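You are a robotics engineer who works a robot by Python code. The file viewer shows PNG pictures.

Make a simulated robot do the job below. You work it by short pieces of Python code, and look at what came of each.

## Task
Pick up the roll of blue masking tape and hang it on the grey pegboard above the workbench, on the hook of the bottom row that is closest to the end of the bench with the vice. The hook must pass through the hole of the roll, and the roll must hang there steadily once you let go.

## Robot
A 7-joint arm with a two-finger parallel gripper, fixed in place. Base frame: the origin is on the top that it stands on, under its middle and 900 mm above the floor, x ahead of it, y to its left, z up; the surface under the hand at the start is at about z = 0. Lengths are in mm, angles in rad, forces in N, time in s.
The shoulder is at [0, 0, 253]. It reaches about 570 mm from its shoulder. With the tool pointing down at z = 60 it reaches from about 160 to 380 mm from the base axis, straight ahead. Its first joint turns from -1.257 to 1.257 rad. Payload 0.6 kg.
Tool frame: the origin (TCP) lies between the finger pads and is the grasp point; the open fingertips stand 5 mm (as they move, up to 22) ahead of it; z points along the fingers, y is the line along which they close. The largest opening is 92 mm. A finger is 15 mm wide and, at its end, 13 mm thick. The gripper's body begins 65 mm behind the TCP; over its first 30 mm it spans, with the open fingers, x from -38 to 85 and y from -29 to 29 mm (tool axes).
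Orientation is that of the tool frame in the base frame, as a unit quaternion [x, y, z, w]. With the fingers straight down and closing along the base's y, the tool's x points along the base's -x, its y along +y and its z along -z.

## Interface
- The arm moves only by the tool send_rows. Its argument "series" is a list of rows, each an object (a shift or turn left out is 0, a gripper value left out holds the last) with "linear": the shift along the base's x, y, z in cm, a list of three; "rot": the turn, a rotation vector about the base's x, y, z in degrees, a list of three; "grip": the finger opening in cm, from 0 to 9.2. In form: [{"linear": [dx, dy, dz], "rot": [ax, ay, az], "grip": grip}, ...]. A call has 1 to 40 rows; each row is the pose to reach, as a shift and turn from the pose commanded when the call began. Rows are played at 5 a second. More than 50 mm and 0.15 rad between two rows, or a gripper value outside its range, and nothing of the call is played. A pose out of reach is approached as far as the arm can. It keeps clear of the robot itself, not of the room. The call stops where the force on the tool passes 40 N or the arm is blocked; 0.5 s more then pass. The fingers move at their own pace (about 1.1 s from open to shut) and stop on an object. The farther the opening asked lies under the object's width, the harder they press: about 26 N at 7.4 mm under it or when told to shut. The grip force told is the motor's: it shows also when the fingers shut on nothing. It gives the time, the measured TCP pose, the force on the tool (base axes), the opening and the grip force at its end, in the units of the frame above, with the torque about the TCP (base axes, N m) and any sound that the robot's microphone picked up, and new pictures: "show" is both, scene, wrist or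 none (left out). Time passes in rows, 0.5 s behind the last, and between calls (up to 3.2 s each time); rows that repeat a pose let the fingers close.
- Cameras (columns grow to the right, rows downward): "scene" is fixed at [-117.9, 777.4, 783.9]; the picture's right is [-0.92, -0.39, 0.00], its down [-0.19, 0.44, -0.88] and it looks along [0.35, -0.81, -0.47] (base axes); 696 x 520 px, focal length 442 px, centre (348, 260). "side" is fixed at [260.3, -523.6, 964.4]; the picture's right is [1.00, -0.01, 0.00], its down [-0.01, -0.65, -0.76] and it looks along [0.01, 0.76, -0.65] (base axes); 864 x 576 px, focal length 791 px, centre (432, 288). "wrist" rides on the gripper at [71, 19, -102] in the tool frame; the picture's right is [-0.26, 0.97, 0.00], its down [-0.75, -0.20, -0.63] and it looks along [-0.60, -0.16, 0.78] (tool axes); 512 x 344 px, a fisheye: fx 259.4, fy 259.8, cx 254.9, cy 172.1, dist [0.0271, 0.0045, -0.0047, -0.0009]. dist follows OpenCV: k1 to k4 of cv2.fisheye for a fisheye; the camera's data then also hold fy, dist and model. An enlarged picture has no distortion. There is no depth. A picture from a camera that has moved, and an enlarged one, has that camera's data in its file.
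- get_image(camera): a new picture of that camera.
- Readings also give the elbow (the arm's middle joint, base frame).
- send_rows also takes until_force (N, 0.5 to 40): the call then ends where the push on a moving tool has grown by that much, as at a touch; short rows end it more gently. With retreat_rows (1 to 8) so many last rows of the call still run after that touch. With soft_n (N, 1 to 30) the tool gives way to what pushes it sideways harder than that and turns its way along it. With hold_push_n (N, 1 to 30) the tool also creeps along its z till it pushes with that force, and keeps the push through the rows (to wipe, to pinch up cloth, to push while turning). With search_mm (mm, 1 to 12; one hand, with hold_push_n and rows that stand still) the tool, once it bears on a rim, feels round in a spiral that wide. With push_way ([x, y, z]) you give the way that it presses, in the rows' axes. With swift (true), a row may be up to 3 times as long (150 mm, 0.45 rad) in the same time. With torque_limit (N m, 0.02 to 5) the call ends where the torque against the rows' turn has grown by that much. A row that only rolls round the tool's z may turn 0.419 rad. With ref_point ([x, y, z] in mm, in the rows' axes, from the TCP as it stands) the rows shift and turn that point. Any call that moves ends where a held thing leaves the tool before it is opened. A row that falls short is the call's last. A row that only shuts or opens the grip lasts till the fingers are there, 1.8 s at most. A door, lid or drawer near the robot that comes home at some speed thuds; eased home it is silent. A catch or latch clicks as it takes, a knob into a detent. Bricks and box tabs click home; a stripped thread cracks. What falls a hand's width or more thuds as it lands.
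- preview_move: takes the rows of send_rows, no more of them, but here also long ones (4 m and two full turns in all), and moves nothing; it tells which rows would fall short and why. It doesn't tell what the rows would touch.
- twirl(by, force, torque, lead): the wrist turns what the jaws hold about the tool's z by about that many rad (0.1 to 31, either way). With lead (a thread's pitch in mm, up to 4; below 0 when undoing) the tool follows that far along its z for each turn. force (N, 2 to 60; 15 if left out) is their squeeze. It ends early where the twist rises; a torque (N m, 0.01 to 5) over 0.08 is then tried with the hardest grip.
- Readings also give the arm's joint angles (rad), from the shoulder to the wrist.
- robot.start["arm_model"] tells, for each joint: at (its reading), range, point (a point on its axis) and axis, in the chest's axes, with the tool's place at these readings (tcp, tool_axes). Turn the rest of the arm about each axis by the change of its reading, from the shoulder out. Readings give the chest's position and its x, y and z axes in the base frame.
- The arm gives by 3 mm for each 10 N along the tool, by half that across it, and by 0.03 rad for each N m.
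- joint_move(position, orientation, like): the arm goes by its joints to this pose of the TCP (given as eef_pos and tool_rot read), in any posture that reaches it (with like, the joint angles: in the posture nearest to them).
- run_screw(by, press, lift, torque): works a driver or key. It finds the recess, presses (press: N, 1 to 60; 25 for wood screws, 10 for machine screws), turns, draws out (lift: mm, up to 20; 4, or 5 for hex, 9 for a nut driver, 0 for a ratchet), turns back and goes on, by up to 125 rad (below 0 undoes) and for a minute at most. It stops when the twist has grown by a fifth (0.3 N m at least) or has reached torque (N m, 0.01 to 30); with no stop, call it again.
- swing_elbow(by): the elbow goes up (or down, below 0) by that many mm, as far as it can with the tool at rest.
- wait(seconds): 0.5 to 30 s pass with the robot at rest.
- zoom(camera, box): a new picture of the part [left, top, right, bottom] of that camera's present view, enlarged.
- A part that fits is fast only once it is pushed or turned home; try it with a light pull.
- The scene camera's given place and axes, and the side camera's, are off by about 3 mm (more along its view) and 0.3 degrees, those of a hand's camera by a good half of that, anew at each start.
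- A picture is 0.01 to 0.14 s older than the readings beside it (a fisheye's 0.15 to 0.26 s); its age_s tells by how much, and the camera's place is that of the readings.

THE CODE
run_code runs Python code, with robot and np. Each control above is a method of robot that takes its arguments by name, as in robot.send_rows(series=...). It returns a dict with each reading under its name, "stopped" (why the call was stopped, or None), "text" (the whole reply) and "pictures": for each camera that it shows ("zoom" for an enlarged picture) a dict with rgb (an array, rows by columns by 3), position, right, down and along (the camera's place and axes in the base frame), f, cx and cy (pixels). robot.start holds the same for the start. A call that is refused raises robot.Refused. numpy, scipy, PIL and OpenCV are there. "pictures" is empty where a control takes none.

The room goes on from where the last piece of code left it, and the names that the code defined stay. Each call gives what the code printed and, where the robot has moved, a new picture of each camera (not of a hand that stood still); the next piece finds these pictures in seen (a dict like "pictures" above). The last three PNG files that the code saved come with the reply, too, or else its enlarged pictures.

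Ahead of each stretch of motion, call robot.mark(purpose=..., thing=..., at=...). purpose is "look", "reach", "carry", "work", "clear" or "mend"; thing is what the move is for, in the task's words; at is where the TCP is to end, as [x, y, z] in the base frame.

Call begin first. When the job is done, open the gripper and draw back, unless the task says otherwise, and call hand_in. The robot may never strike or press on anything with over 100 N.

Request:
begin()

```text
The code runs in /workdir/runs/start0.
time_s: 0.0
eef_pos: [233.4, 34.8, 309.5]
tool_rot: [0.0, 1.0, 0.0, 0.0]
contact_force: [0.1, -0.3, 0.8]
wrist_torque: [0.02, -0.01, 0.02]
gripper_width: 92.0
grip_force: 0.0
joint angles: [-0.148, 0.171, 0.002, 1.215, -0.002, 1.756, 0.152]
elbow: [53.1, 10.3, 438.0]
chest position: [-0.1, -0.0, 253.5]
chest axes: [[1.0, 0.0, 0.0], [0.0, 1.0, 0.0], [0.0, 0.0, 1.0]]
at 0 s; pictures: scene, wrist, side
```

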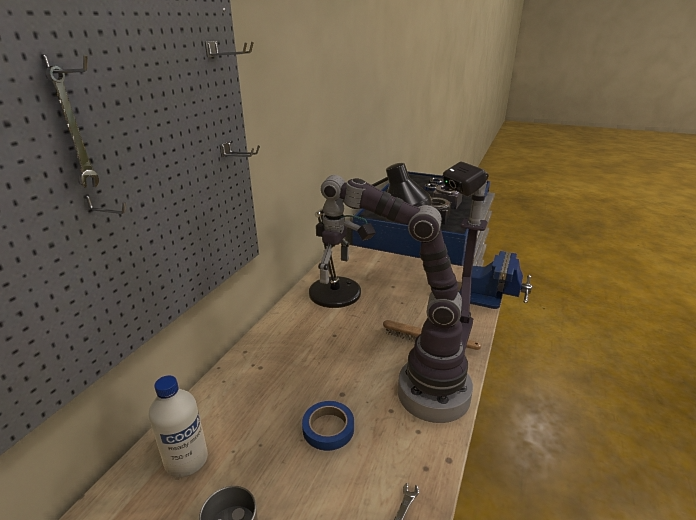

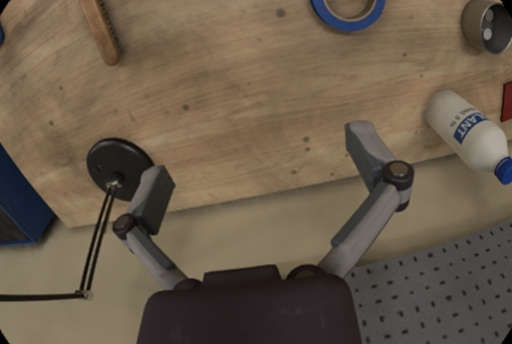

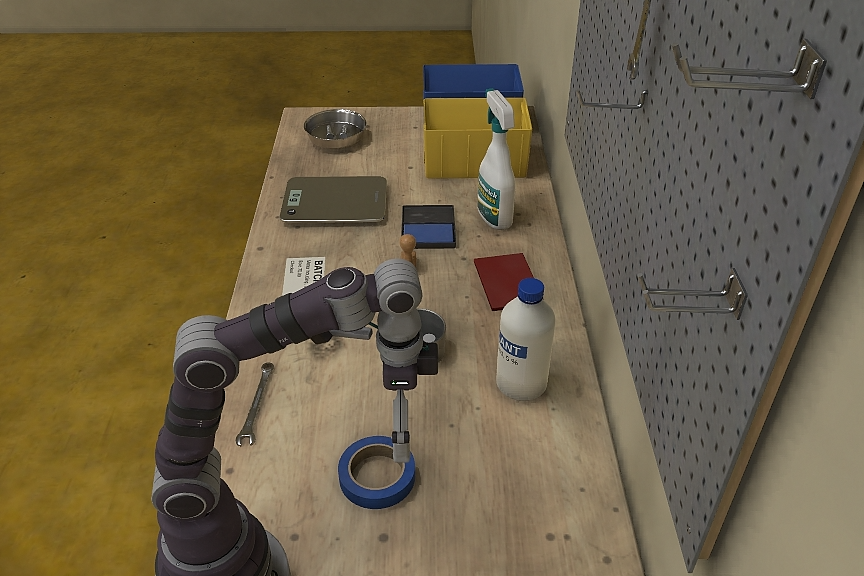

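```python
from PIL import Image
print(robot.start.keys())
print(robot.start['arm_model'])
for k,p in robot.start['pictures'].items():
    print(k,{a:b for a,b in p.items() if a!='rgb'})
Z={}
def zm(name,cam,box):
    r=robot.zoom(camera=cam,box=box)
    p=r['pictures']['zoom']; Z[name]=p
    Image.fromarray(p['rgb']).save(name+'.png')
    print(name,p['rgb'].shape,{a:b for a,b in p.items() if a!='rgb'})
    return p
zm('sc_hook','scene',[200,120,280,180])
zm('si_hook','side',[625,245,760,335])
zm('sc_board','scene',[0,0,348,460])
```

```text
dict_keys(['stopped', 'text', 'time_s', 'eef_pos', 'tool_rot', 'contact_force', 'wrist_torque', 'gripper_width', 'grip_force', 'joint angles', 'elbow', 'chest position', 'chest axes', 'pictures', 'arm_model'])
{'at': [-0.14748, 0.17139, 0.00209, 1.21457, -0.00192, 1.75545, 0.15132], 'range': [[-1.20428, 1.20428], [-1.46608, 2.05949], [-2.56563, 2.56563], [0.03491, 2.56563], [-1.46608, 1.46608], [-2.00713, 2.00713], [-3.00197, 3.00197]], 'point': [[0.0, 0.0, -103.0], [0.0, 0.0, 0.0], [9.6, 1.4, 56.2], [54.1, 8.1, 183.4], [188.9, 28.4, 231.9], [234.6, 35.3, 240.5], [234.6, 35.3, 182.5]], 'axis': [[0.0, 0.0, -1.0], [-0.147, 0.9891, 0.0], [0.1687, 0.0251, 0.9854], [-0.1489, 0.9889, 0.0003], [0.1816, 0.0277, -0.983], [-0.1508, 0.9886, 0.0], [0.0001, 0.0, -1.0]], 'slides': [False, False, False, False, False, False, False], 'tcp': [234.7, 35.3, 56.5], 'tool_axes': [[-1.0, -0.0001, -0.0001], [-0.0001, 1.0, 0.0], [0.0001, 0.0, -1.0]]}
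scene {'position': array([-117.9,  777.4,  783.9]), 'right': array([-0.9189, -0.3944,  0.    ]), 'down': array([-0.1873,  0.4365, -0.88  ]), 'along': array([ 0.3471, -0.8087, -0.475 ]), 'f': 441.6, 'cx': 348.0, 'cy': 260.0, 'age_s': 0.046}
wrist {'position': array([162.6,  54.4, 411.3]), 'right': array([ 2.630e-01,  9.648e-01, -3.000e-04]), 'down': array([ 0.7525, -0.205 ,  0.6259]), 'along': array([ 0.6038, -0.1648, -0.7799]), 'f': 259.4, 'cx': 254.9, 'cy': 172.1, 'fy': 259.8, 'dist': array([ 0.0271,  0.0045, -0.0047, -0.0009]), 'model': 'fisheye', 'age_s': 0.197}
side {'position': array([ 260.3, -523.6,  964.4]), 'right': array([ 0.9999, -0.01  ,  0.    ]), 'down': array([-0.0065, -0.6469, -0.7626]), 'along': array([ 0.0077,  0.7625, -0.6469]), 'f': 791.3, 'cx': 432.0, 'cy': 288.0, 'age_s': 0.035}
sc_hook (520, 696, 3) {'position': array([-117.9,  777.4,  783.9]), 'right': array([-0.9189, -0.3944,  0.    ]), 'down': array([-0.1873,  0.4365, -0.88  ]), 'along': array([ 0.3471, -0.8087, -0.475 ]), 'f': 3826.9, 'cx': 1284.0, 'cy': 1213.3, 'age_s': 0.046}
si_hook (576, 864, 3) {'position': array([ 260.3, -523.6,  964.4]), 'right': array([ 0.9999, -0.01  ,  0.    ]), 'down': array([-0.0065, -0.6469, -0.7626]), 'along': array([ 0.0077,  0.7625, -0.6469]), 'f': 5064.2, 'cx': -1235.2, 'cy': 275.2, 'age_s': 0.035}
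sc_board (520, 696, 3) {'position': array([-117.9,  777.4,  783.9]), 'right': array([-0.9189, -0.3944,  0.    ]), 'down': array([-0.1873,  0.4365, -0.88  ]), 'along': array([ 0.3471, -0.8087, -0.475 ]), 'f': 499.2, 'cx': 393.4, 'cy': 293.9, 'age_s': 0.046}
at 0 s; pictures: sc_hook.png, si_hook.png, sc_board.png
```

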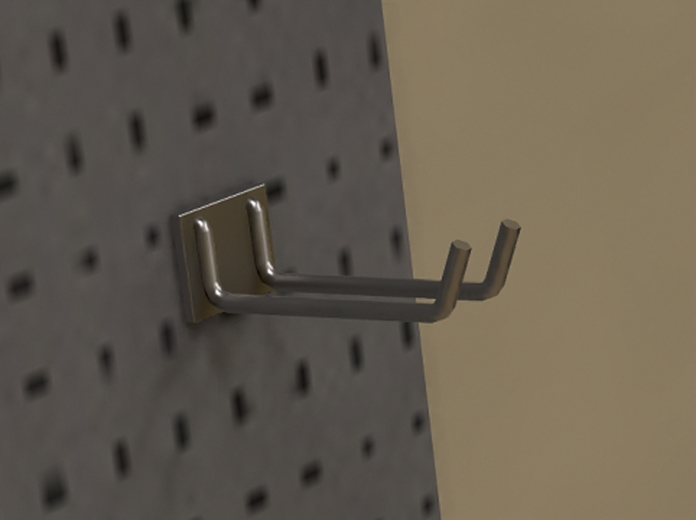

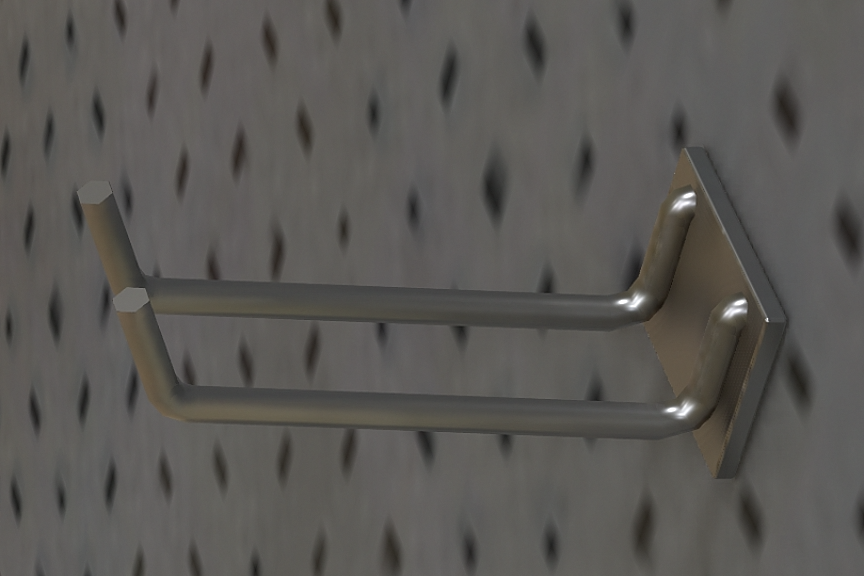

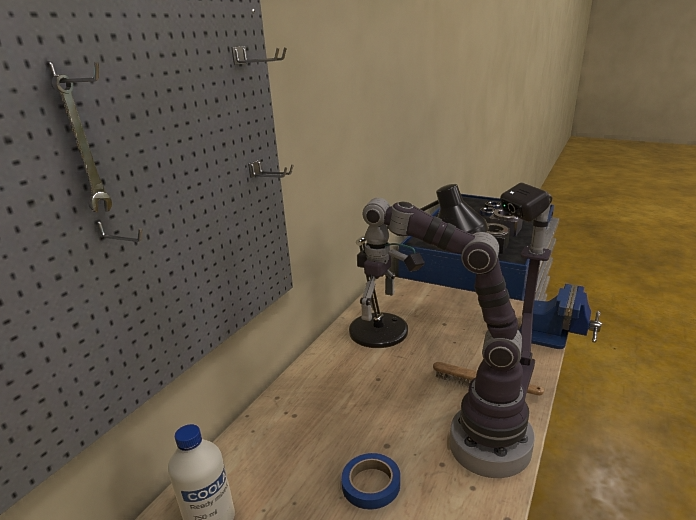

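```python
def ray(p,u,v):
    d=np.array(p['along'])+np.array(p['right'])*(u-p['cx'])/p['f']+np.array(p['down'])*(v-p['cy'])/p.get('fy',p['f'])
    return np.array(p['position'],float),d/np.linalg.norm(d)
def tri(*rs):
    A=np.zeros((3,3));b=np.zeros(3)
    for o,d in rs:
        M=np.eye(3)-np.outer(d,d);A+=M;b+=M@o
    x=np.linalg.solve(A,b)
    return x,[round(float(np.linalg.norm(np.cross(x-o,d))),2) for o,d in rs]
def proj(p,X):
    d=np.asarray(X,float)-p['position']
    z=d@p['along']
    return np.stack([p['cx']+p['f']*(d@p['right'])/z,p['cy']+p.get('fy',p['f'])*(d@p['down'])/z],-1)
np.set_printoptions(precision=2,suppress=True)
pairs={'tip+y':((461,245),(95,191)),'tip-y':((511,225),(131,299)),
'bend+y':((441,314),(138,294)),'bend-y':((491,292),(175,403)),
'root+y':((221,302),(638,310)),'root-y':((273,281),(688,419)),
'plate top +y':((180,216),(686,148)),'plate top -y':((264,184),(767,321)),
'plate bot +y':((194,323),(645,325))}
H={}
for k,(a,b) in pairs.items():
    H[k],e=tri(ray(Z['sc_hook'],*a),ray(Z['si_hook'],*b)); print(k,H[k],e)
zm('sc_tape','scene',[288,395,368,455])
zm('si_tape','side',[310,427,445,517])
zm('sc_rob','scene',[290,140,560,440])
```

```text
tip+y [440.8  -11.71 544.42] [1.45, 1.45]
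tip-y [440.73 -33.62 544.45] [1.36, 1.36]
bend+y [449.34 -11.92 526.48] [1.14, 1.14]
bend-y [449.27 -34.04 526.69] [1.08, 1.08]
root+y [516.95 -11.6  522.59] [0.85, 0.85]
root-y [517.   -33.63 522.72] [0.83, 0.83]
plate top +y [520.21  -4.71 545.41] [1.38, 1.38]
plate top -y [520.11 -39.74 545.68] [1.61, 1.61]
plate bot +y [521.52  -6.88 516.98] [2.07, 2.07]
sc_tape (520, 696, 3) {'position': array([-117.9,  777.4,  783.9]), 'right': array([-0.92, -0.39,  0.  ]), 'down': array([-0.19,  0.44, -0.88]), 'along': array([ 0.35, -0.81, -0.47]), 'f': 3826.9, 'cx': 521.3, 'cy': -1170.0, 'age_s': 0.046}
si_tape (576, 864, 3) {'position': array([ 260.3, -523.6,  964.4]), 'right': array([ 1.  , -0.01,  0.  ]), 'down': array([-0.01, -0.65, -0.76]), 'along': array([ 0.01,  0.76, -0.65]), 'f': 5064.2, 'cx': 780.8, 'cy': -889.6, 'age_s': 0.035}
sc_rob (520, 696, 3) {'position': array([-117.9,  777.4,  783.9]), 'right': array([-0.92, -0.39,  0.  ]), 'down': array([-0.19,  0.44, -0.88]), 'along': array([ 0.35, -0.81, -0.47]), 'f': 765.4, 'cx': 214.5, 'cy': 208.0, 'age_s': 0.046}
at 0 s; pictures: sc_tape.png, si_tape.png, sc_rob.png
```

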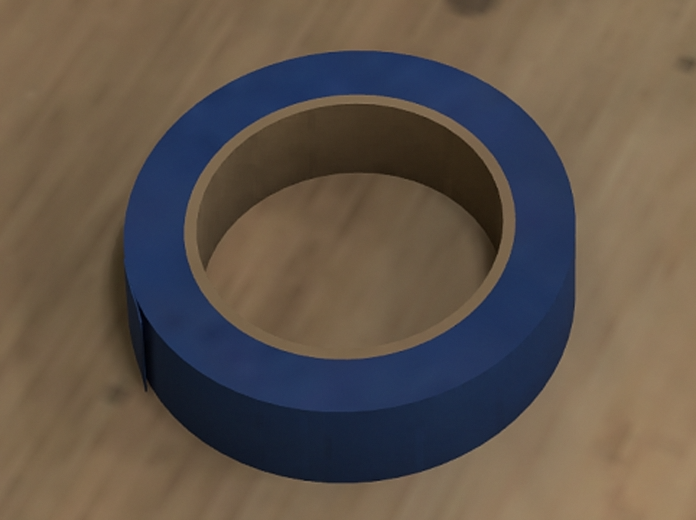

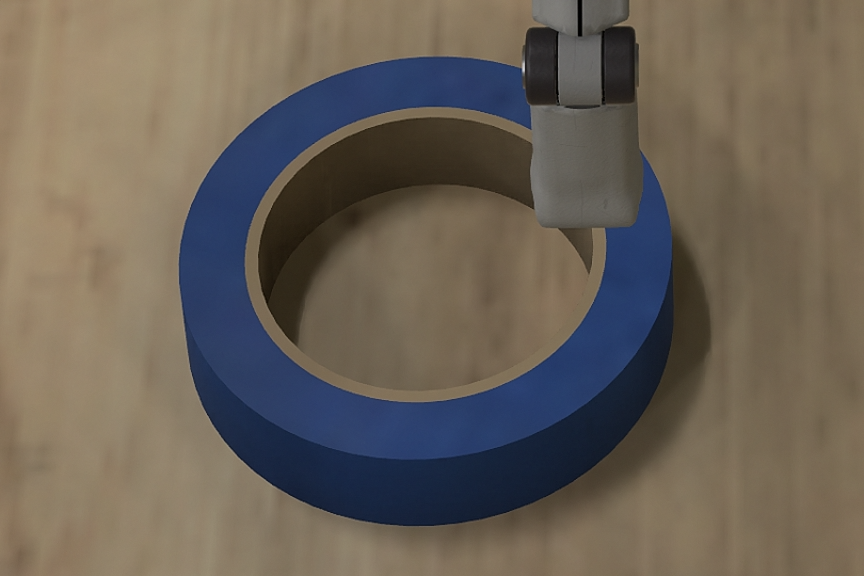

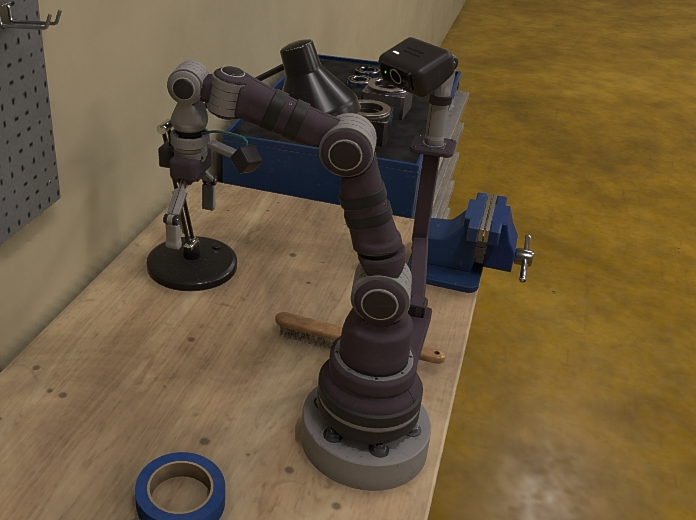

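```python
from scipy.optimize import least_squares
from scipy.spatial.transform import Rotation as Rot
def onz(p,u,v,z):
    o,d=ray(p,u,v);return o+d*(z-o[2])/d[2]
obs={'sc_tape':dict(ot=[(125,240),(355,51),(576,222),(345,411)],it=[(197,230),(352,104),(503,222),(347,350)],ob=[(345,483)],ib=[(352,173)]),
'si_tape':dict(ot=[(179,268),(435,57),(673,250),(415,459)],it=[(259,260),(432,117),(593,248),(420,391)],ob=[(420,526)],ib=[(435,184)])}
def res(x):
    cx,cy,zt,zb,ro,ri=x;r=[]
    for n,o in obs.items():
        for k,pts in o.items():
            for uv in pts:
                P=onz(Z[n],*uv,zt if k[1]=='t' else zb)
                r.append(np.hypot(P[0]-cx,P[1]-cy)-(ro if k[0]=='o' else ri))
    return r
s=least_squares(res,[190,200,30,0,55,38]);print(s.x,np.array(s.fun))
for n in obs:
    for z in (25,28,30):
        P=np.array([onz(Z[n],*uv,z) for uv in obs[n]['ot']]);print(n,z,P.mean(0))
zm('si_hand','side',[330,250,480,480])
zm('sc_hand','scene',[290,165,400,295])
zm('sc_tab','scene',[295,415,325,445])
```

```text
[186.2  179.75  31.72   7.05  55.54  37.81] [-1.51  0.35  1.69  0.27 -1.45  0.14  1.38  0.68  0.52  0.06 -1.6  -0.09
  1.41 -0.62 -1.75  0.12  1.14 -0.41 -0.43  0.08]
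sc_tape 25 [186.9  175.06  25.  ]
sc_tape 28 [185.69 177.44  28.  ]
sc_tape 30 [184.89 179.03  30.  ]
si_tape 25 [187.09 183.93  25.  ]
si_tape 28 [187.32 181.67  28.  ]
si_tape 30 [187.48 180.16  30.  ]
si_hand (576, 864, 3) {'position': array([ 260.3, -523.6,  964.4]), 'right': array([ 1.  , -0.01,  0.  ]), 'down': array([-0.01, -0.65, -0.76]), 'along': array([ 0.01,  0.76, -0.65]), 'f': 1981.6, 'cx': 499.6, 'cy': 95.2, 'age_s': 0.035}
sc_hand (520, 696, 3) {'position': array([-117.9,  777.4,  783.9]), 'right': array([-0.92, -0.39,  0.  ]), 'down': array([-0.19,  0.44, -0.88]), 'along': array([ 0.35, -0.81, -0.47]), 'f': 1766.3, 'cx': 360.0, 'cy': 380.0, 'age_s': 0.046}
sc_tab (520, 696, 3) {'position': array([-117.9,  777.4,  783.9]), 'right': array([-0.92, -0.39,  0.  ]), 'down': array([-0.19,  0.44, -0.88]), 'along': array([ 0.35, -0.81, -0.47]), 'f': 7065.0, 'cx': 956.0, 'cy': -2460.0, 'age_s': 0.046}
at 0 s; pictures: si_hand.png, sc_hand.png, sc_tab.png
```

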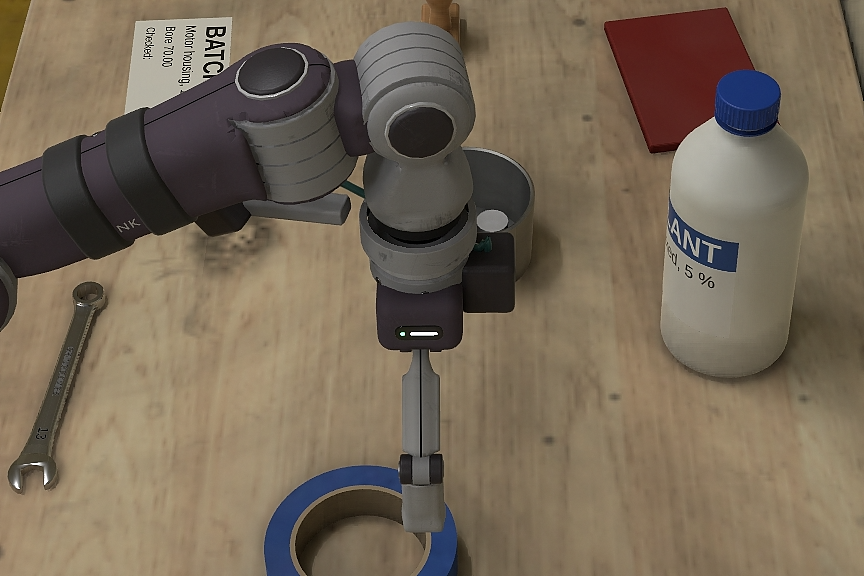

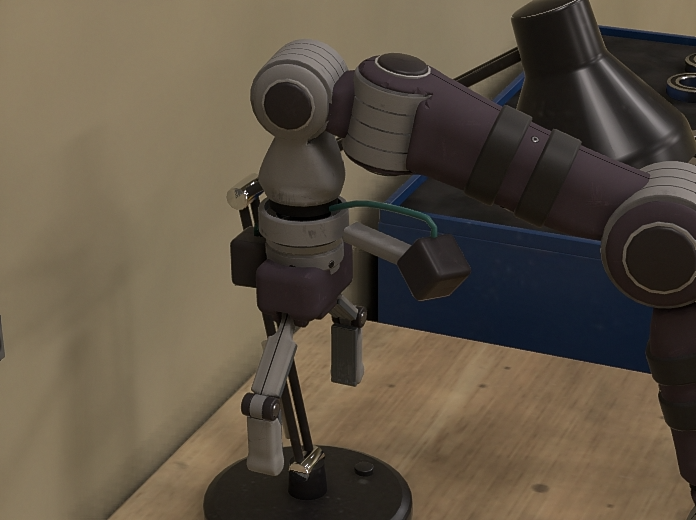

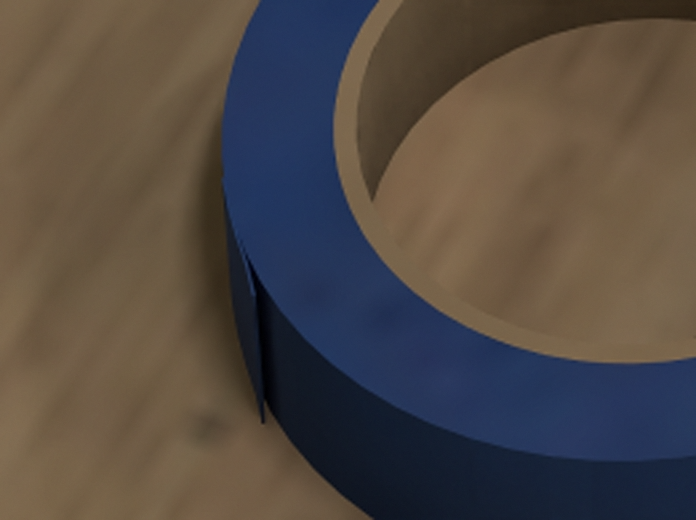

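```python
zm('wr_tape','wrist',[300,0,400,67])
zm('sc_base','scene',[385,350,490,430])
zm('si_base','side',[140,470,300,576])
am=robot.start['arm_model']
q0=np.array(am['at']);PT=np.array(am['point']);AX=np.array(am['axis']);RG=np.array(am['range'])
CH=np.array([0,0,253.5])
def fk(q,allp=False):
    R=np.eye(3);t=np.zeros(3);pts=[]
    for i in range(7):
        pts.append(R@PT[i]+t+CH)
        Ri=Rot.from_rotvec(AX[i]/np.linalg.norm(AX[i])*(q[i]-q0[i])).as_matrix()
        t=t+R@(PT[i]-Ri@PT[i]);R=R@Ri
    p=R@np.array(am['tcp'])+t+CH;Rt=R@np.array(am['tool_axes']).T
    return (p,Rt,np.array(pts)) if allp else (p,Rt)
def ik(p,Rm,qi):
    def f(q):
        a,b=fk(q)
        return np.r_[a-p,200*Rot.from_matrix(b@Rm.T).as_rotvec(),0.5*(q-qi),1.0*q[2]]
    s=least_squares(f,np.clip(qi,RG[:,0]+1e-3,RG[:,1]-1e-3),bounds=(RG[:,0],RG[:,1]))
    return s.x,np.linalg.norm(s.fun[:6])
R0=Rot.from_quat([0,1,0,0])
RA=Rot.from_matrix(np.array([[0,1,0],[0,0,1],[1,0,0]]).T)
print(ik(np.array([186,133,26]),R0.as_matrix(),q0))
for P in ([390,-23,480],[470,-23,480],[470,-23,440],[400,-23,440]):
    print(P,ik(np.array(P),RA.as_matrix(),np.array([0,.3,0,.8,0,.4,1.57])))
P0=np.array(robot.start['eef_pos'])
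def row(P,R,Pc,Rc,g=None):
    d={'linear':[float(v) for v in (np.array(P)-Pc)/10],'rot':[float(v) for v in np.degrees((R*Rc.inv()).as_rotvec())]}
    if g is not None:d['grip']=float(g)
    return d
r=robot.preview_move(series=[row([186,133,90],R0,P0,R0),row([186,133,26],R0,P0,R0),row([186,133,100],R0,P0,R0),row([390,-23,480],RA,P0,R0),row([470,-23,480],RA,P0,R0),row([470,-23,440],RA,P0,R0),row([370,-23,440],RA,P0,R0)])
print(r['text'])
```

```text
wr_tape (512, 512, 3) {'position': array([162.6,  54.4, 411.3]), 'right': array([ 0.26,  0.96, -0.  ]), 'down': array([ 0.75, -0.2 ,  0.63]), 'along': array([ 0.6 , -0.16, -0.78]), 'f': 931.3, 'cx': -172.3, 'cy': 861.3, 'age_s': 0.197}
sc_base (520, 696, 3) {'position': array([-117.9,  777.4,  783.9]), 'right': array([-0.92, -0.39,  0.  ]), 'down': array([-0.19,  0.44, -0.88]), 'along': array([ 0.35, -0.81, -0.47]), 'f': 2870.2, 'cx': -233.8, 'cy': -585.0, 'age_s': 0.046}
si_base (576, 864, 3) {'position': array([ 260.3, -523.6,  964.4]), 'right': array([ 1.  , -0.01,  0.  ]), 'down': array([-0.01, -0.65, -0.76]), 'along': array([ 0.01,  0.76, -0.65]), 'f': 4272.9, 'cx': 1576.8, 'cy': -979.2, 'age_s': 0.035}
(array([-0.57,  0.72,  0.07,  2.07,  0.05,  0.35,  0.61]), np.float64(0.005248706622551723))
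[390, -23, 480] (array([ 0.12, -0.01, -0.02,  1.51, -0.14,  0.07,  1.58]), np.float64(0.0030352925405247194))
[470, -23, 480] (array([ 0.1 ,  0.49,  0.  ,  0.83, -0.1 ,  0.25,  1.59]), np.float64(0.0006351496748013398))
[470, -23, 440] (array([ 0.09,  0.41, -0.  ,  1.16, -0.1 , -0.01,  1.57]), np.float64(0.0021980681820779374))
[400, -23, 440] (array([ 0.11,  0.02, -0.02,  1.69, -0.14, -0.13,  1.55]), np.float64(0.0035108552355551364))
every row is in reach
at 0 s; pictures: scene, wrist, side, wr_tape.png, sc_base.png, si_base.png
```

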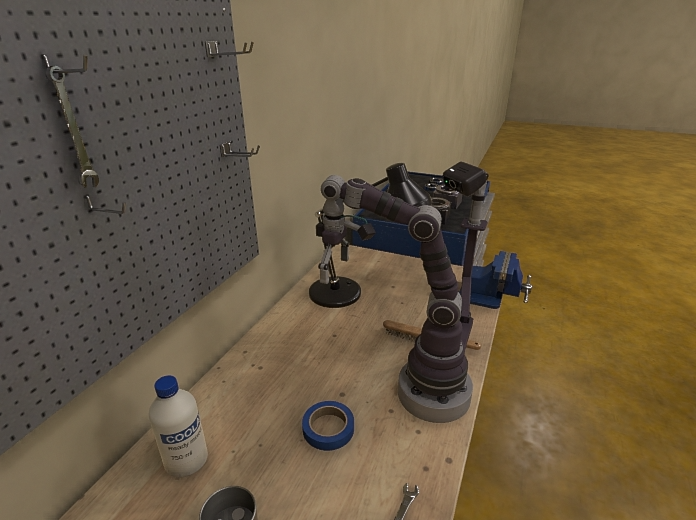

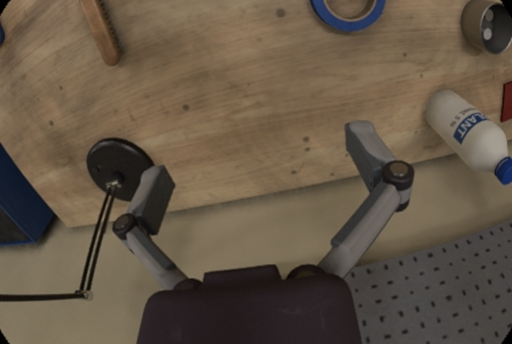

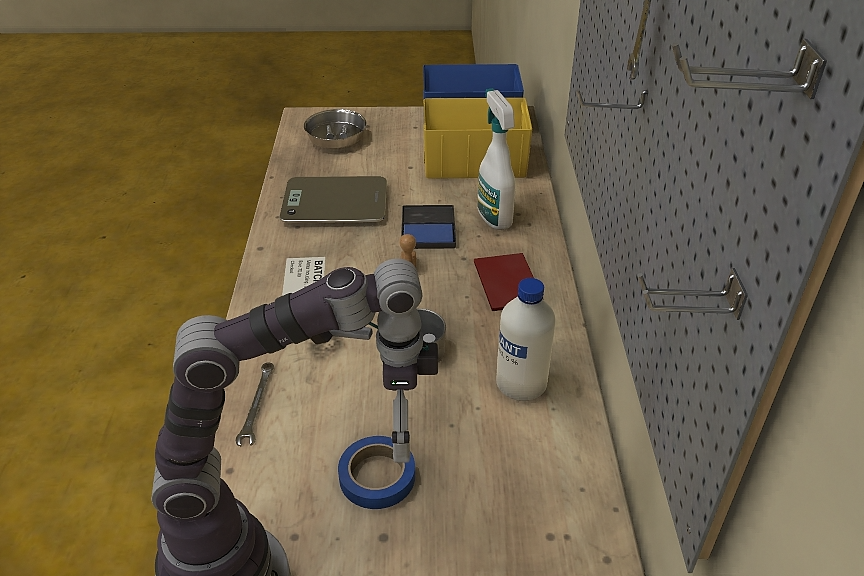

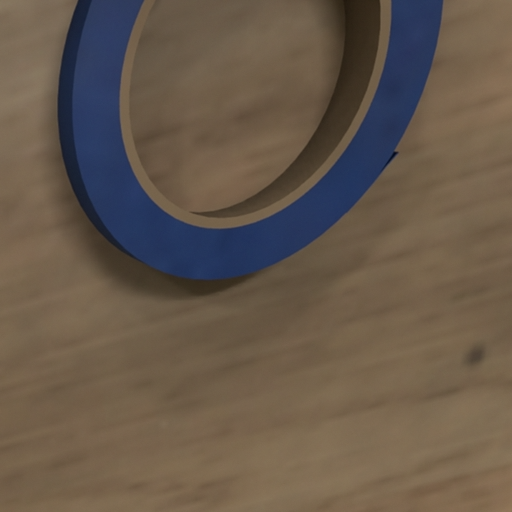

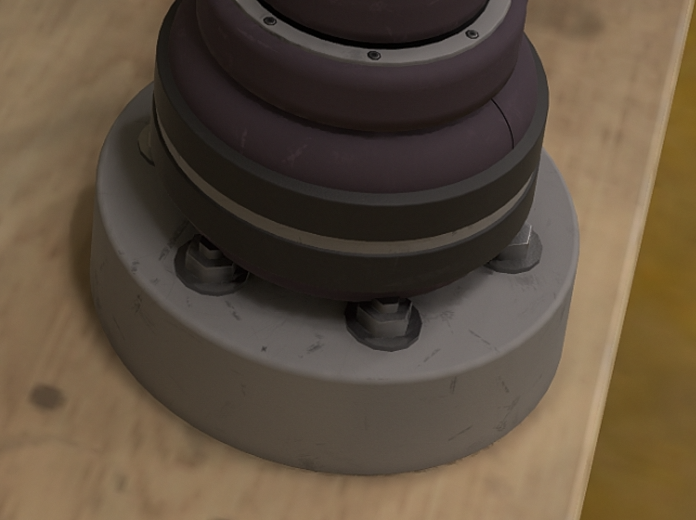

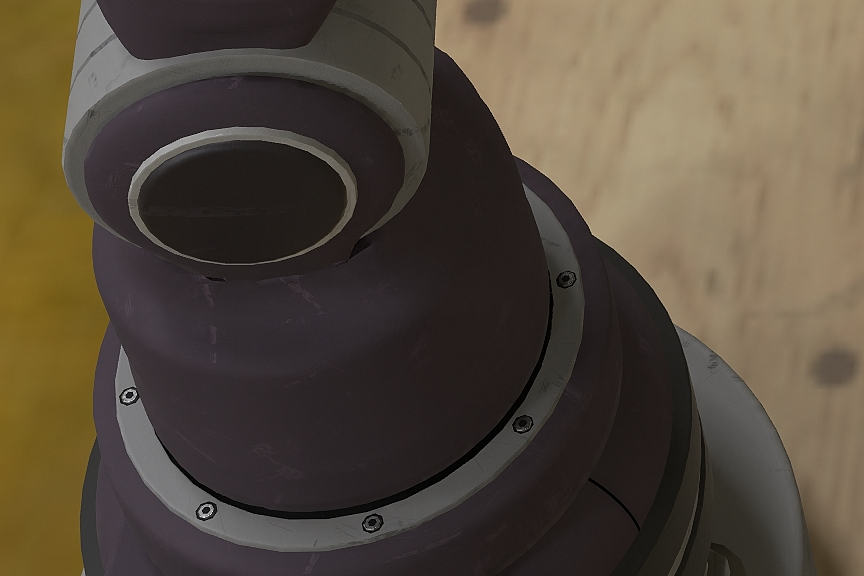

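```python
it=[(130,100),(139,40),(140,160),(165,198),(220,217),(280,199),(330,155),(365,92),(380,15)]
ot=[(73,100),(88,190),(140,258),(205,279),(300,249),(360,197),(425,82),(442,10)]
def circ(P):
    s=least_squares(lambda x:np.hypot(P[:,0]-x[0],P[:,1]-x[1])-x[2],[*P.mean(0)[:2],40]);return s.x,np.abs(s.fun).max()
for z in (24,28,32):
    print(z,circ(np.array([onz(Z['wr_tape'],*uv,z) for uv in it])),circ(np.array([onz(Z['wr_tape'],*uv,z) for uv in ot])))
print('base',circ(np.array([onz(Z['sc_base'],*uv,0) for uv in [(97,322),(130,372),(200,430),(280,464),(370,476),(450,463),(520,425),(552,380)]])))
print('bottle',onz(robot.start['pictures']['side'],520,385,0), 'lamp',onz(robot.start['pictures']['scene'],335,292,10))
```

```text
24 (array([187.94, 186.9 ,  38.08]), np.float64(0.28353881317779184)) (array([187.89, 187.05,  56.03]), np.float64(0.1741690269029732))
28 (array([187.68, 185.53,  37.69]), np.float64(0.28061044958307235)) (array([187.63, 185.68,  55.45]), np.float64(0.1723702246218508))
32 (array([187.42, 184.16,  37.29]), np.float64(0.27768208594577715)) (array([187.37, 184.31,  54.87]), np.float64(0.17057142230241595))
base (array([  0.07, -16.66,  85.89]), np.float64(0.5118430409601729))
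bottle [414.14 364.87   0.  ] lamp [ 400.04 -322.12   10.  ]
at 0 s; pictures: none, as the robot has not moved
```

```python
Pc=P0.copy();Rc=R0
def ease(n):
    t=np.arange(1,n+1)/n;return (1-np.cos(np.pi*t))/2
def play(poses,**kw):
    global Pc,Rc
    rows=[row(P,R,Pc,Rc,g) for P,R,g in poses]
    r=robot.send_rows(series=rows,**kw);print(r['text'])
    if r['stopped'] is None: Pc,Rc=np.array(poses[-1][0],float),poses[-1][1]
    else: Pc,Rc=np.array(r['eef_pos']),Rot.from_quat(r['tool_rot'])
    return r
def bez(C,s):
    C=[np.array(c,float) for c in C]
    while len(C)>1:C=[a*(1-s)+b*s for a,b in zip(C,C[1:])]
    return C[0]
robot.mark(purpose='reach',thing='roll of blue masking tape',at=[188,140,26])
r=play([(bez([P0,[188,140,200],[188,140,70]],s),R0,9.2+(4.6-9.2)*min(1,s*1.5)) for s in ease(11)])
zm('wr1','wrist',[170,20,470,300])
zm('si1','side',[310,427,445,537])
```

```text
time_s: 2.7
eef_pos: [189.5, 140.9, 69.4]
tool_rot: [0.001, 1.0, 0.0, -0.001]
contact_force: [-0.7, 1.0, 0.1]
wrist_torque: [0.0, -0.01, 0.01]
gripper_width: 46.1
grip_force: 0.0
joint angles: [-0.517, 0.548, 0.164, 2.047, 0.099, 0.552, 0.607]
elbow: [102.4, 61.2, 406.2]
joints allow a turn about the tool's z of: [2.443, -3.665]
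chest position: [-0.1, -0.0, 253.5]
chest axes: [[1.0, 0.0, 0.0], [0.0, 1.0, 0.0], [0.0, 0.0, 1.0]]
wr1 (512, 512, 3) {'position': array([118.7, 160.8, 172.3]), 'right': array([ 0.26,  0.96, -0.  ]), 'down': array([ 0.75, -0.21,  0.62]), 'along': array([ 0.6 , -0.17, -0.78]), 'f': 315.1, 'cx': 119.7, 'cy': 283.6, 'age_s': 0.196}
si1 (576, 864, 3) {'position': array([ 260.3, -523.6,  964.4]), 'right': array([ 1.  , -0.01,  0.  ]), 'down': array([-0.01, -0.65, -0.76]), 'along': array([ 0.01,  0.76, -0.65]), 'f': 4143.4, 'cx': 717.4, 'cy': -727.9, 'age_s': 0.032}
at 3 s; pictures: scene, wrist, side, wr1.png, si1.png
```

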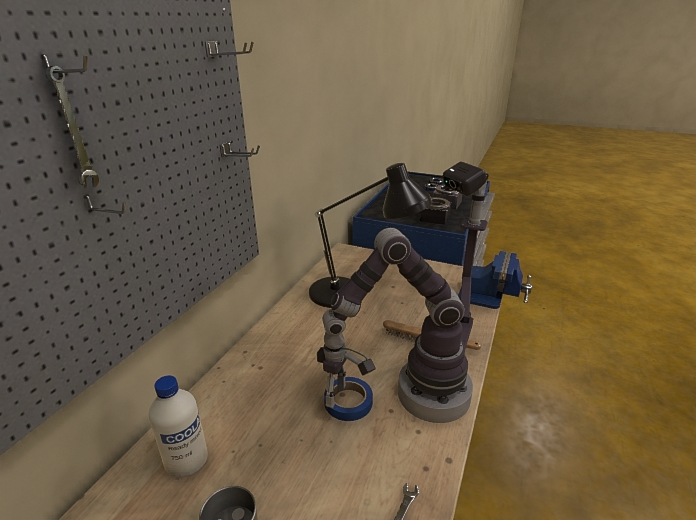

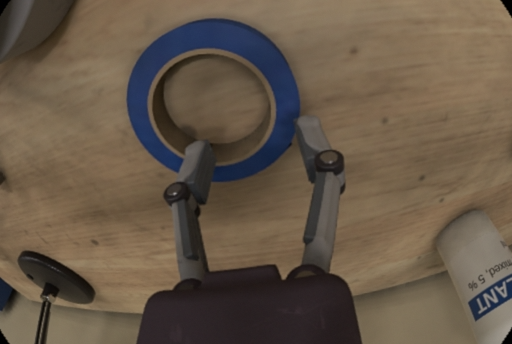

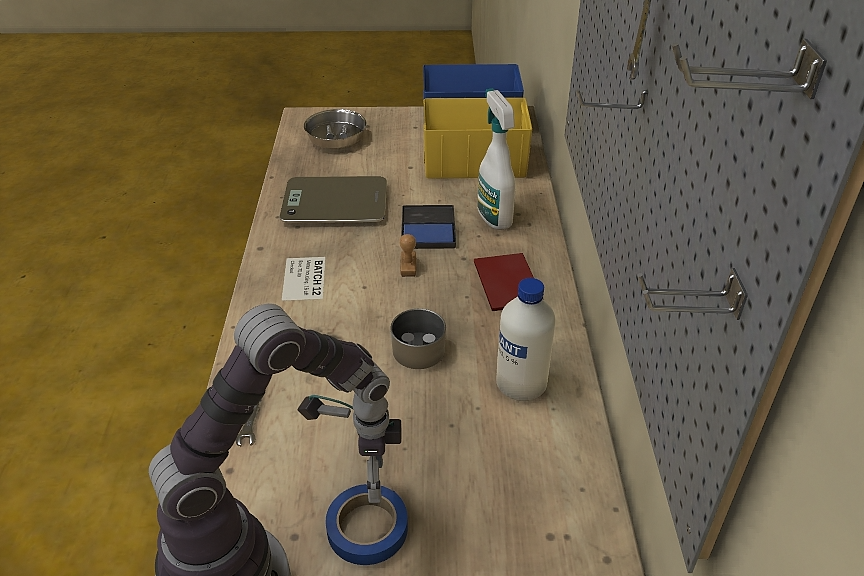

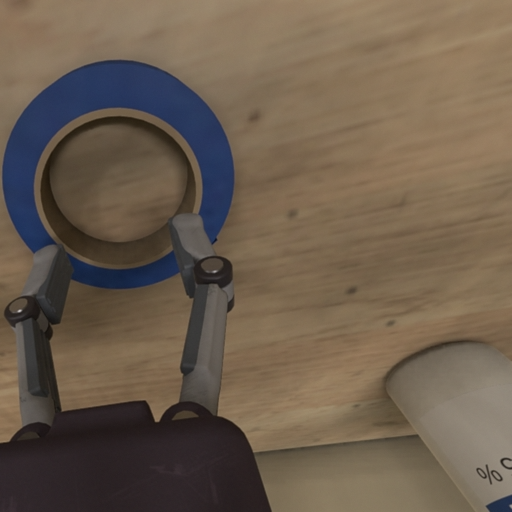

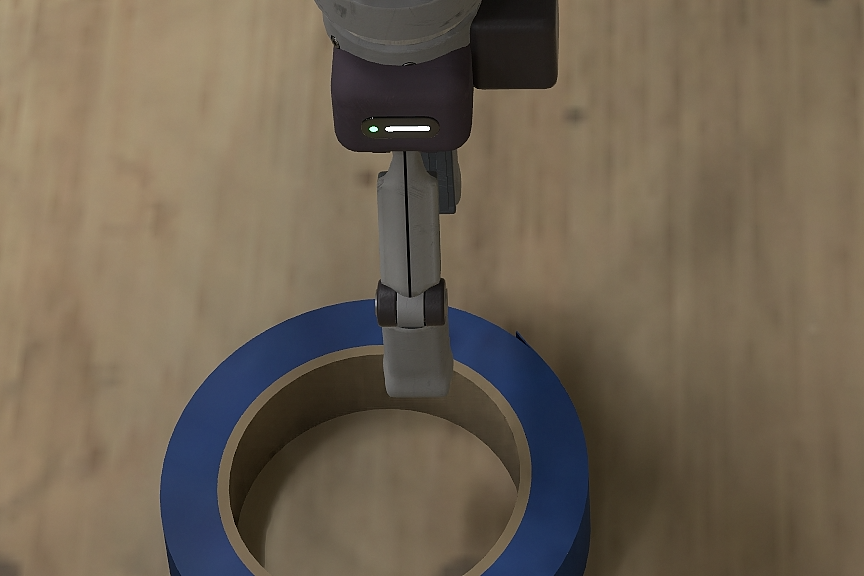

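```python
import cv2
def ring_edges(p):
    im=p['rgb'].astype(float)
    m=((im[...,2]-im[...,0])>8).astype(np.uint8)
    cs,_=cv2.findContours(m,cv2.RETR_LIST,cv2.CHAIN_APPROX_NONE)
    return np.vstack([c[:,0,:] for c in cs if len(c)>80]).astype(float)+0.5
p=zm('wr2','wrist',[110,0,320,200])
E=ring_edges(p)
for z in (22,24,26):
    P=np.array([onz(p,*uv,z) for uv in E])
    def f(x):
        d=np.hypot(P[:,0]-x[0],P[:,1]-x[1]);a=d-x[2];b=d-x[3]
        return np.where(abs(a)<abs(b),a,b)
    s=least_squares(f,[*P.mean(0)[:2],56,41],loss='cauchy',f_scale=0.5);print(z,s.x,np.median(abs(s.fun)))
zm('si2','side',[300,478,435,568])
zm('sc2','scene',[305,362,390,426])
```

```text
wr2 (512, 512, 3) {'position': array([118.6, 160.7, 172.2]), 'right': array([ 0.26,  0.96, -0.  ]), 'down': array([ 0.75, -0.21,  0.62]), 'along': array([ 0.6 , -0.17, -0.78]), 'f': 496.5, 'cx': 364.0, 'cy': 442.0, 'age_s': 0.194}
22 [180.6  113.83  57.47  42.52] 0.12959490405173568
24 [179.78 114.46  56.7   41.96] 0.12845065613595708
26 [178.95 115.08  55.94  41.39] 0.12773194381098563
si2 (576, 864, 3) {'position': array([ 260.3, -523.6,  964.4]), 'right': array([ 1.  , -0.01,  0.  ]), 'down': array([-0.01, -0.65, -0.76]), 'along': array([ 0.01,  0.76, -0.65]), 'f': 5064.2, 'cx': 844.8, 'cy': -1216.0, 'age_s': 0.032}
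sc2 (520, 696, 3) {'position': array([-117.9,  777.4,  783.9]), 'right': array([-0.92, -0.39,  0.  ]), 'down': array([-0.19,  0.44, -0.88]), 'along': array([ 0.35, -0.81, -0.47]), 'f': 3587.7, 'cx': 352.1, 'cy': -828.8, 'age_s': 0.043}
at 3 s; pictures: wr2.png, si2.png, sc2.png
```

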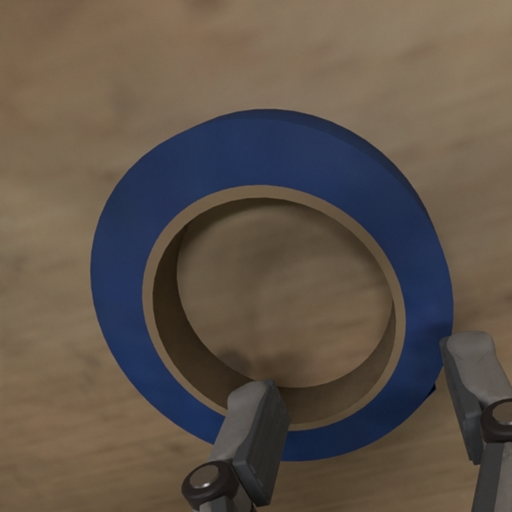

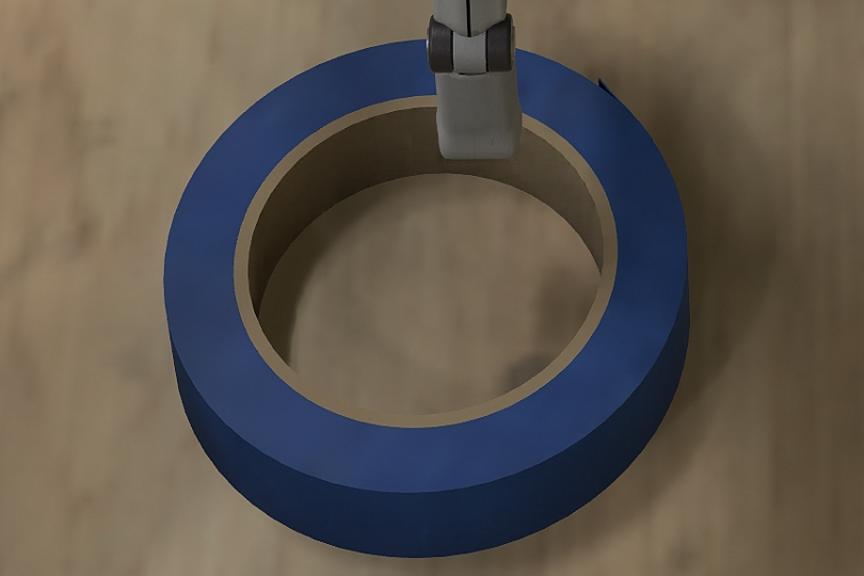

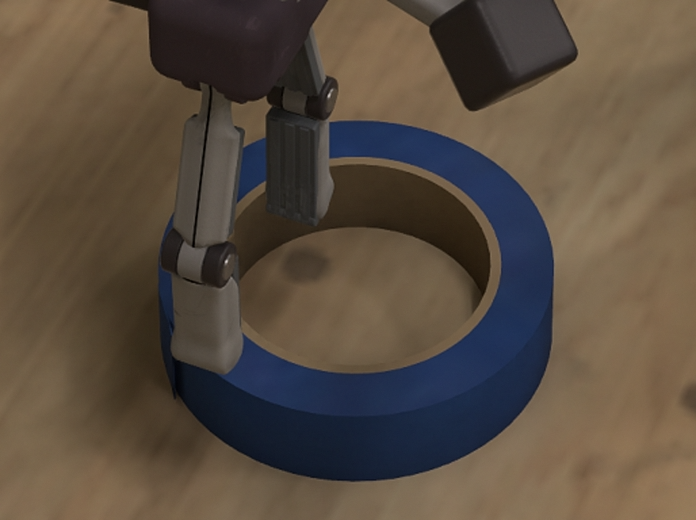

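```python
G=np.array([178.7,161.5,26.0])
RB=Rot.from_matrix(np.array([[0,-1,0],[0,0,-1],[1,0,0]]).T)
print(robot.preview_move(series=[row(G,R0,Pc,Rc),row(G+[0,0,70],R0,Pc,Rc),row([390,-20,480],RB,Pc,Rc),row([470,-20,480],RB,Pc,Rc),row([470,-20,435],RB,Pc,Rc),row([370,-20,435],RB,Pc,Rc)])['text'])
robot.mark(purpose='reach',thing='roll of blue masking tape',at=G.tolist())
r=play([(bez([Pc,[G[0],G[1],66],[G[0],G[1],55],G],s),R0,4.6) for s in ease(7)])
p=zm('wr3','wrist',[60,30,360,300])
zm('sc3','scene',[305,362,390,426])
```

```text
every row is in reach
time_s: 4.9
eef_pos: [178.9, 163.5, 27.5]
tool_rot: [0.001, 1.0, -0.002, 0.0]
contact_force: [-0.3, -1.2, 1.9]
wrist_torque: [-0.04, -0.04, -0.04]
gripper_width: 48.6
grip_force: 1.4
joint angles: [-0.604, 0.763, 0.194, 1.977, 0.147, 0.41, 0.689]
elbow: [120.4, 86.5, 378.0]
joints allow a turn about the tool's z of: [2.443, -3.84]
chest position: [-0.1, -0.0, 253.5]
chest axes: [[1.0, 0.0, 0.0], [0.0, 1.0, 0.0], [0.0, 0.0, 1.0]]
wr3 (512, 512, 3) {'position': array([108.5, 182.6, 127. ]), 'right': array([ 0.26,  0.96, -0.  ]), 'down': array([ 0.75, -0.2 ,  0.62]), 'along': array([ 0.6 , -0.17, -0.78]), 'f': 338.7, 'cx': 351.4, 'cy': 271.6, 'age_s': 0.203}
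sc3 (520, 696, 3) {'position': array([-117.9,  777.4,  783.9]), 'right': array([-0.92, -0.39,  0.  ]), 'down': array([-0.19,  0.44, -0.88]), 'along': array([ 0.35, -0.81, -0.47]), 'f': 3587.7, 'cx': 352.1, 'cy': -828.8, 'age_s': 0.018}
at 5 s; pictures: scene, wrist, side, wr3.png, sc3.png
```

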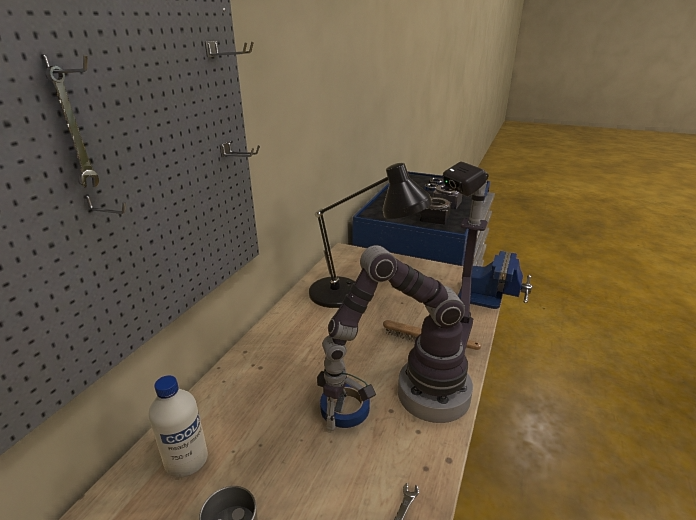

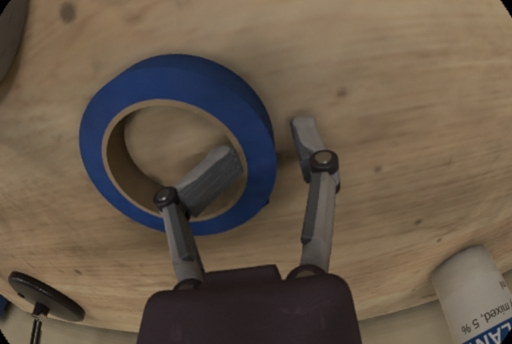

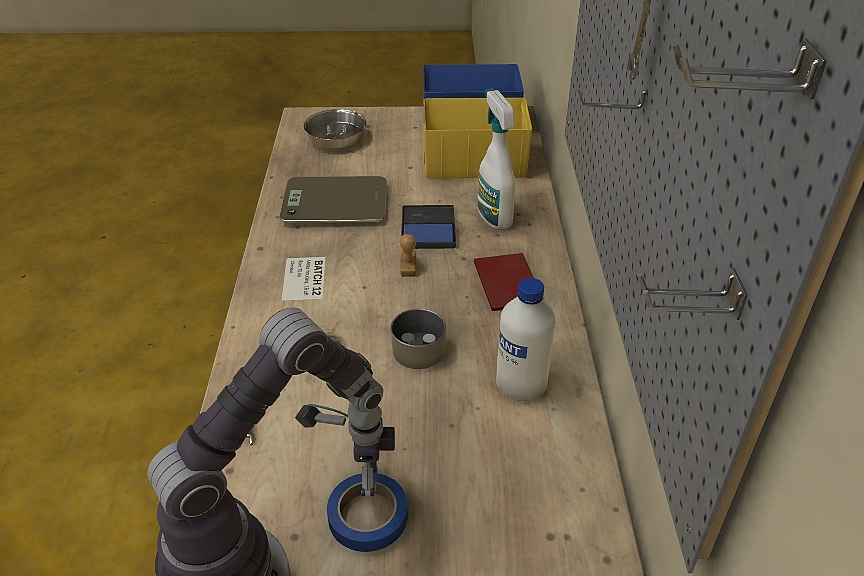

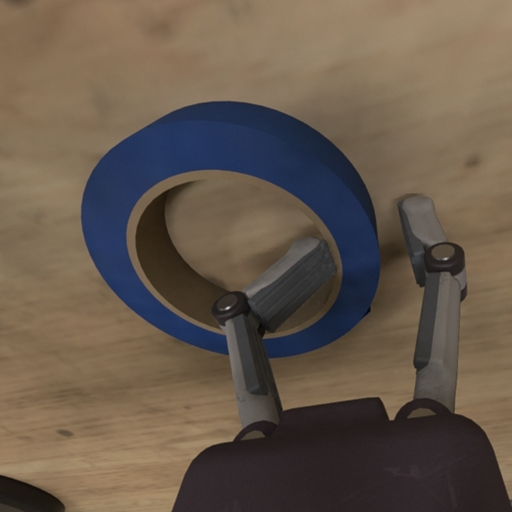

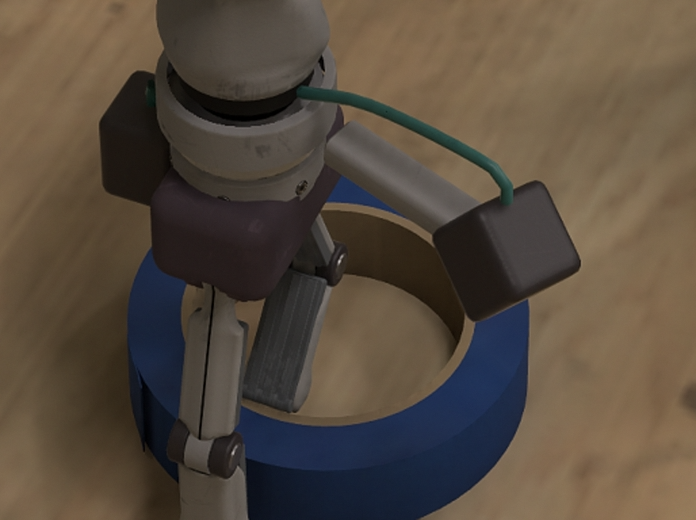

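```python
zm('wr4','wrist',[140,90,350,260])
zm('sc4','scene',[312,385,372,437])
zm('si4','side',[320,450,420,555])
r=robot.get_image(camera='wrist');print(r['text'])
```

```text
wr4 (512, 512, 3) {'position': array([108.5, 182.6, 127. ]), 'right': array([ 0.26,  0.96, -0.  ]), 'down': array([ 0.75, -0.2 ,  0.62]), 'along': array([ 0.6 , -0.17, -0.78]), 'f': 576.9, 'cx': 282.7, 'cy': 248.2, 'age_s': 0.203}
sc4 (520, 696, 3) {'position': array([-117.9,  777.4,  783.9]), 'right': array([-0.92, -0.39,  0.  ]), 'down': array([-0.19,  0.44, -0.88]), 'along': array([ 0.35, -0.81, -0.47]), 'f': 4415.6, 'cx': 408.0, 'cy': -1250.0, 'age_s': 0.018}
si4 (576, 864, 3) {'position': array([ 260.3, -523.6,  964.4]), 'right': array([ 1.  , -0.01,  0.  ]), 'down': array([-0.01, -0.65, -0.76]), 'along': array([ 0.01,  0.76, -0.65]), 'f': 4340.7, 'cx': 772.1, 'cy': -888.7, 'age_s': 0.041}
taken
at 5 s; pictures: wr4.png, sc4.png, si4.png
```

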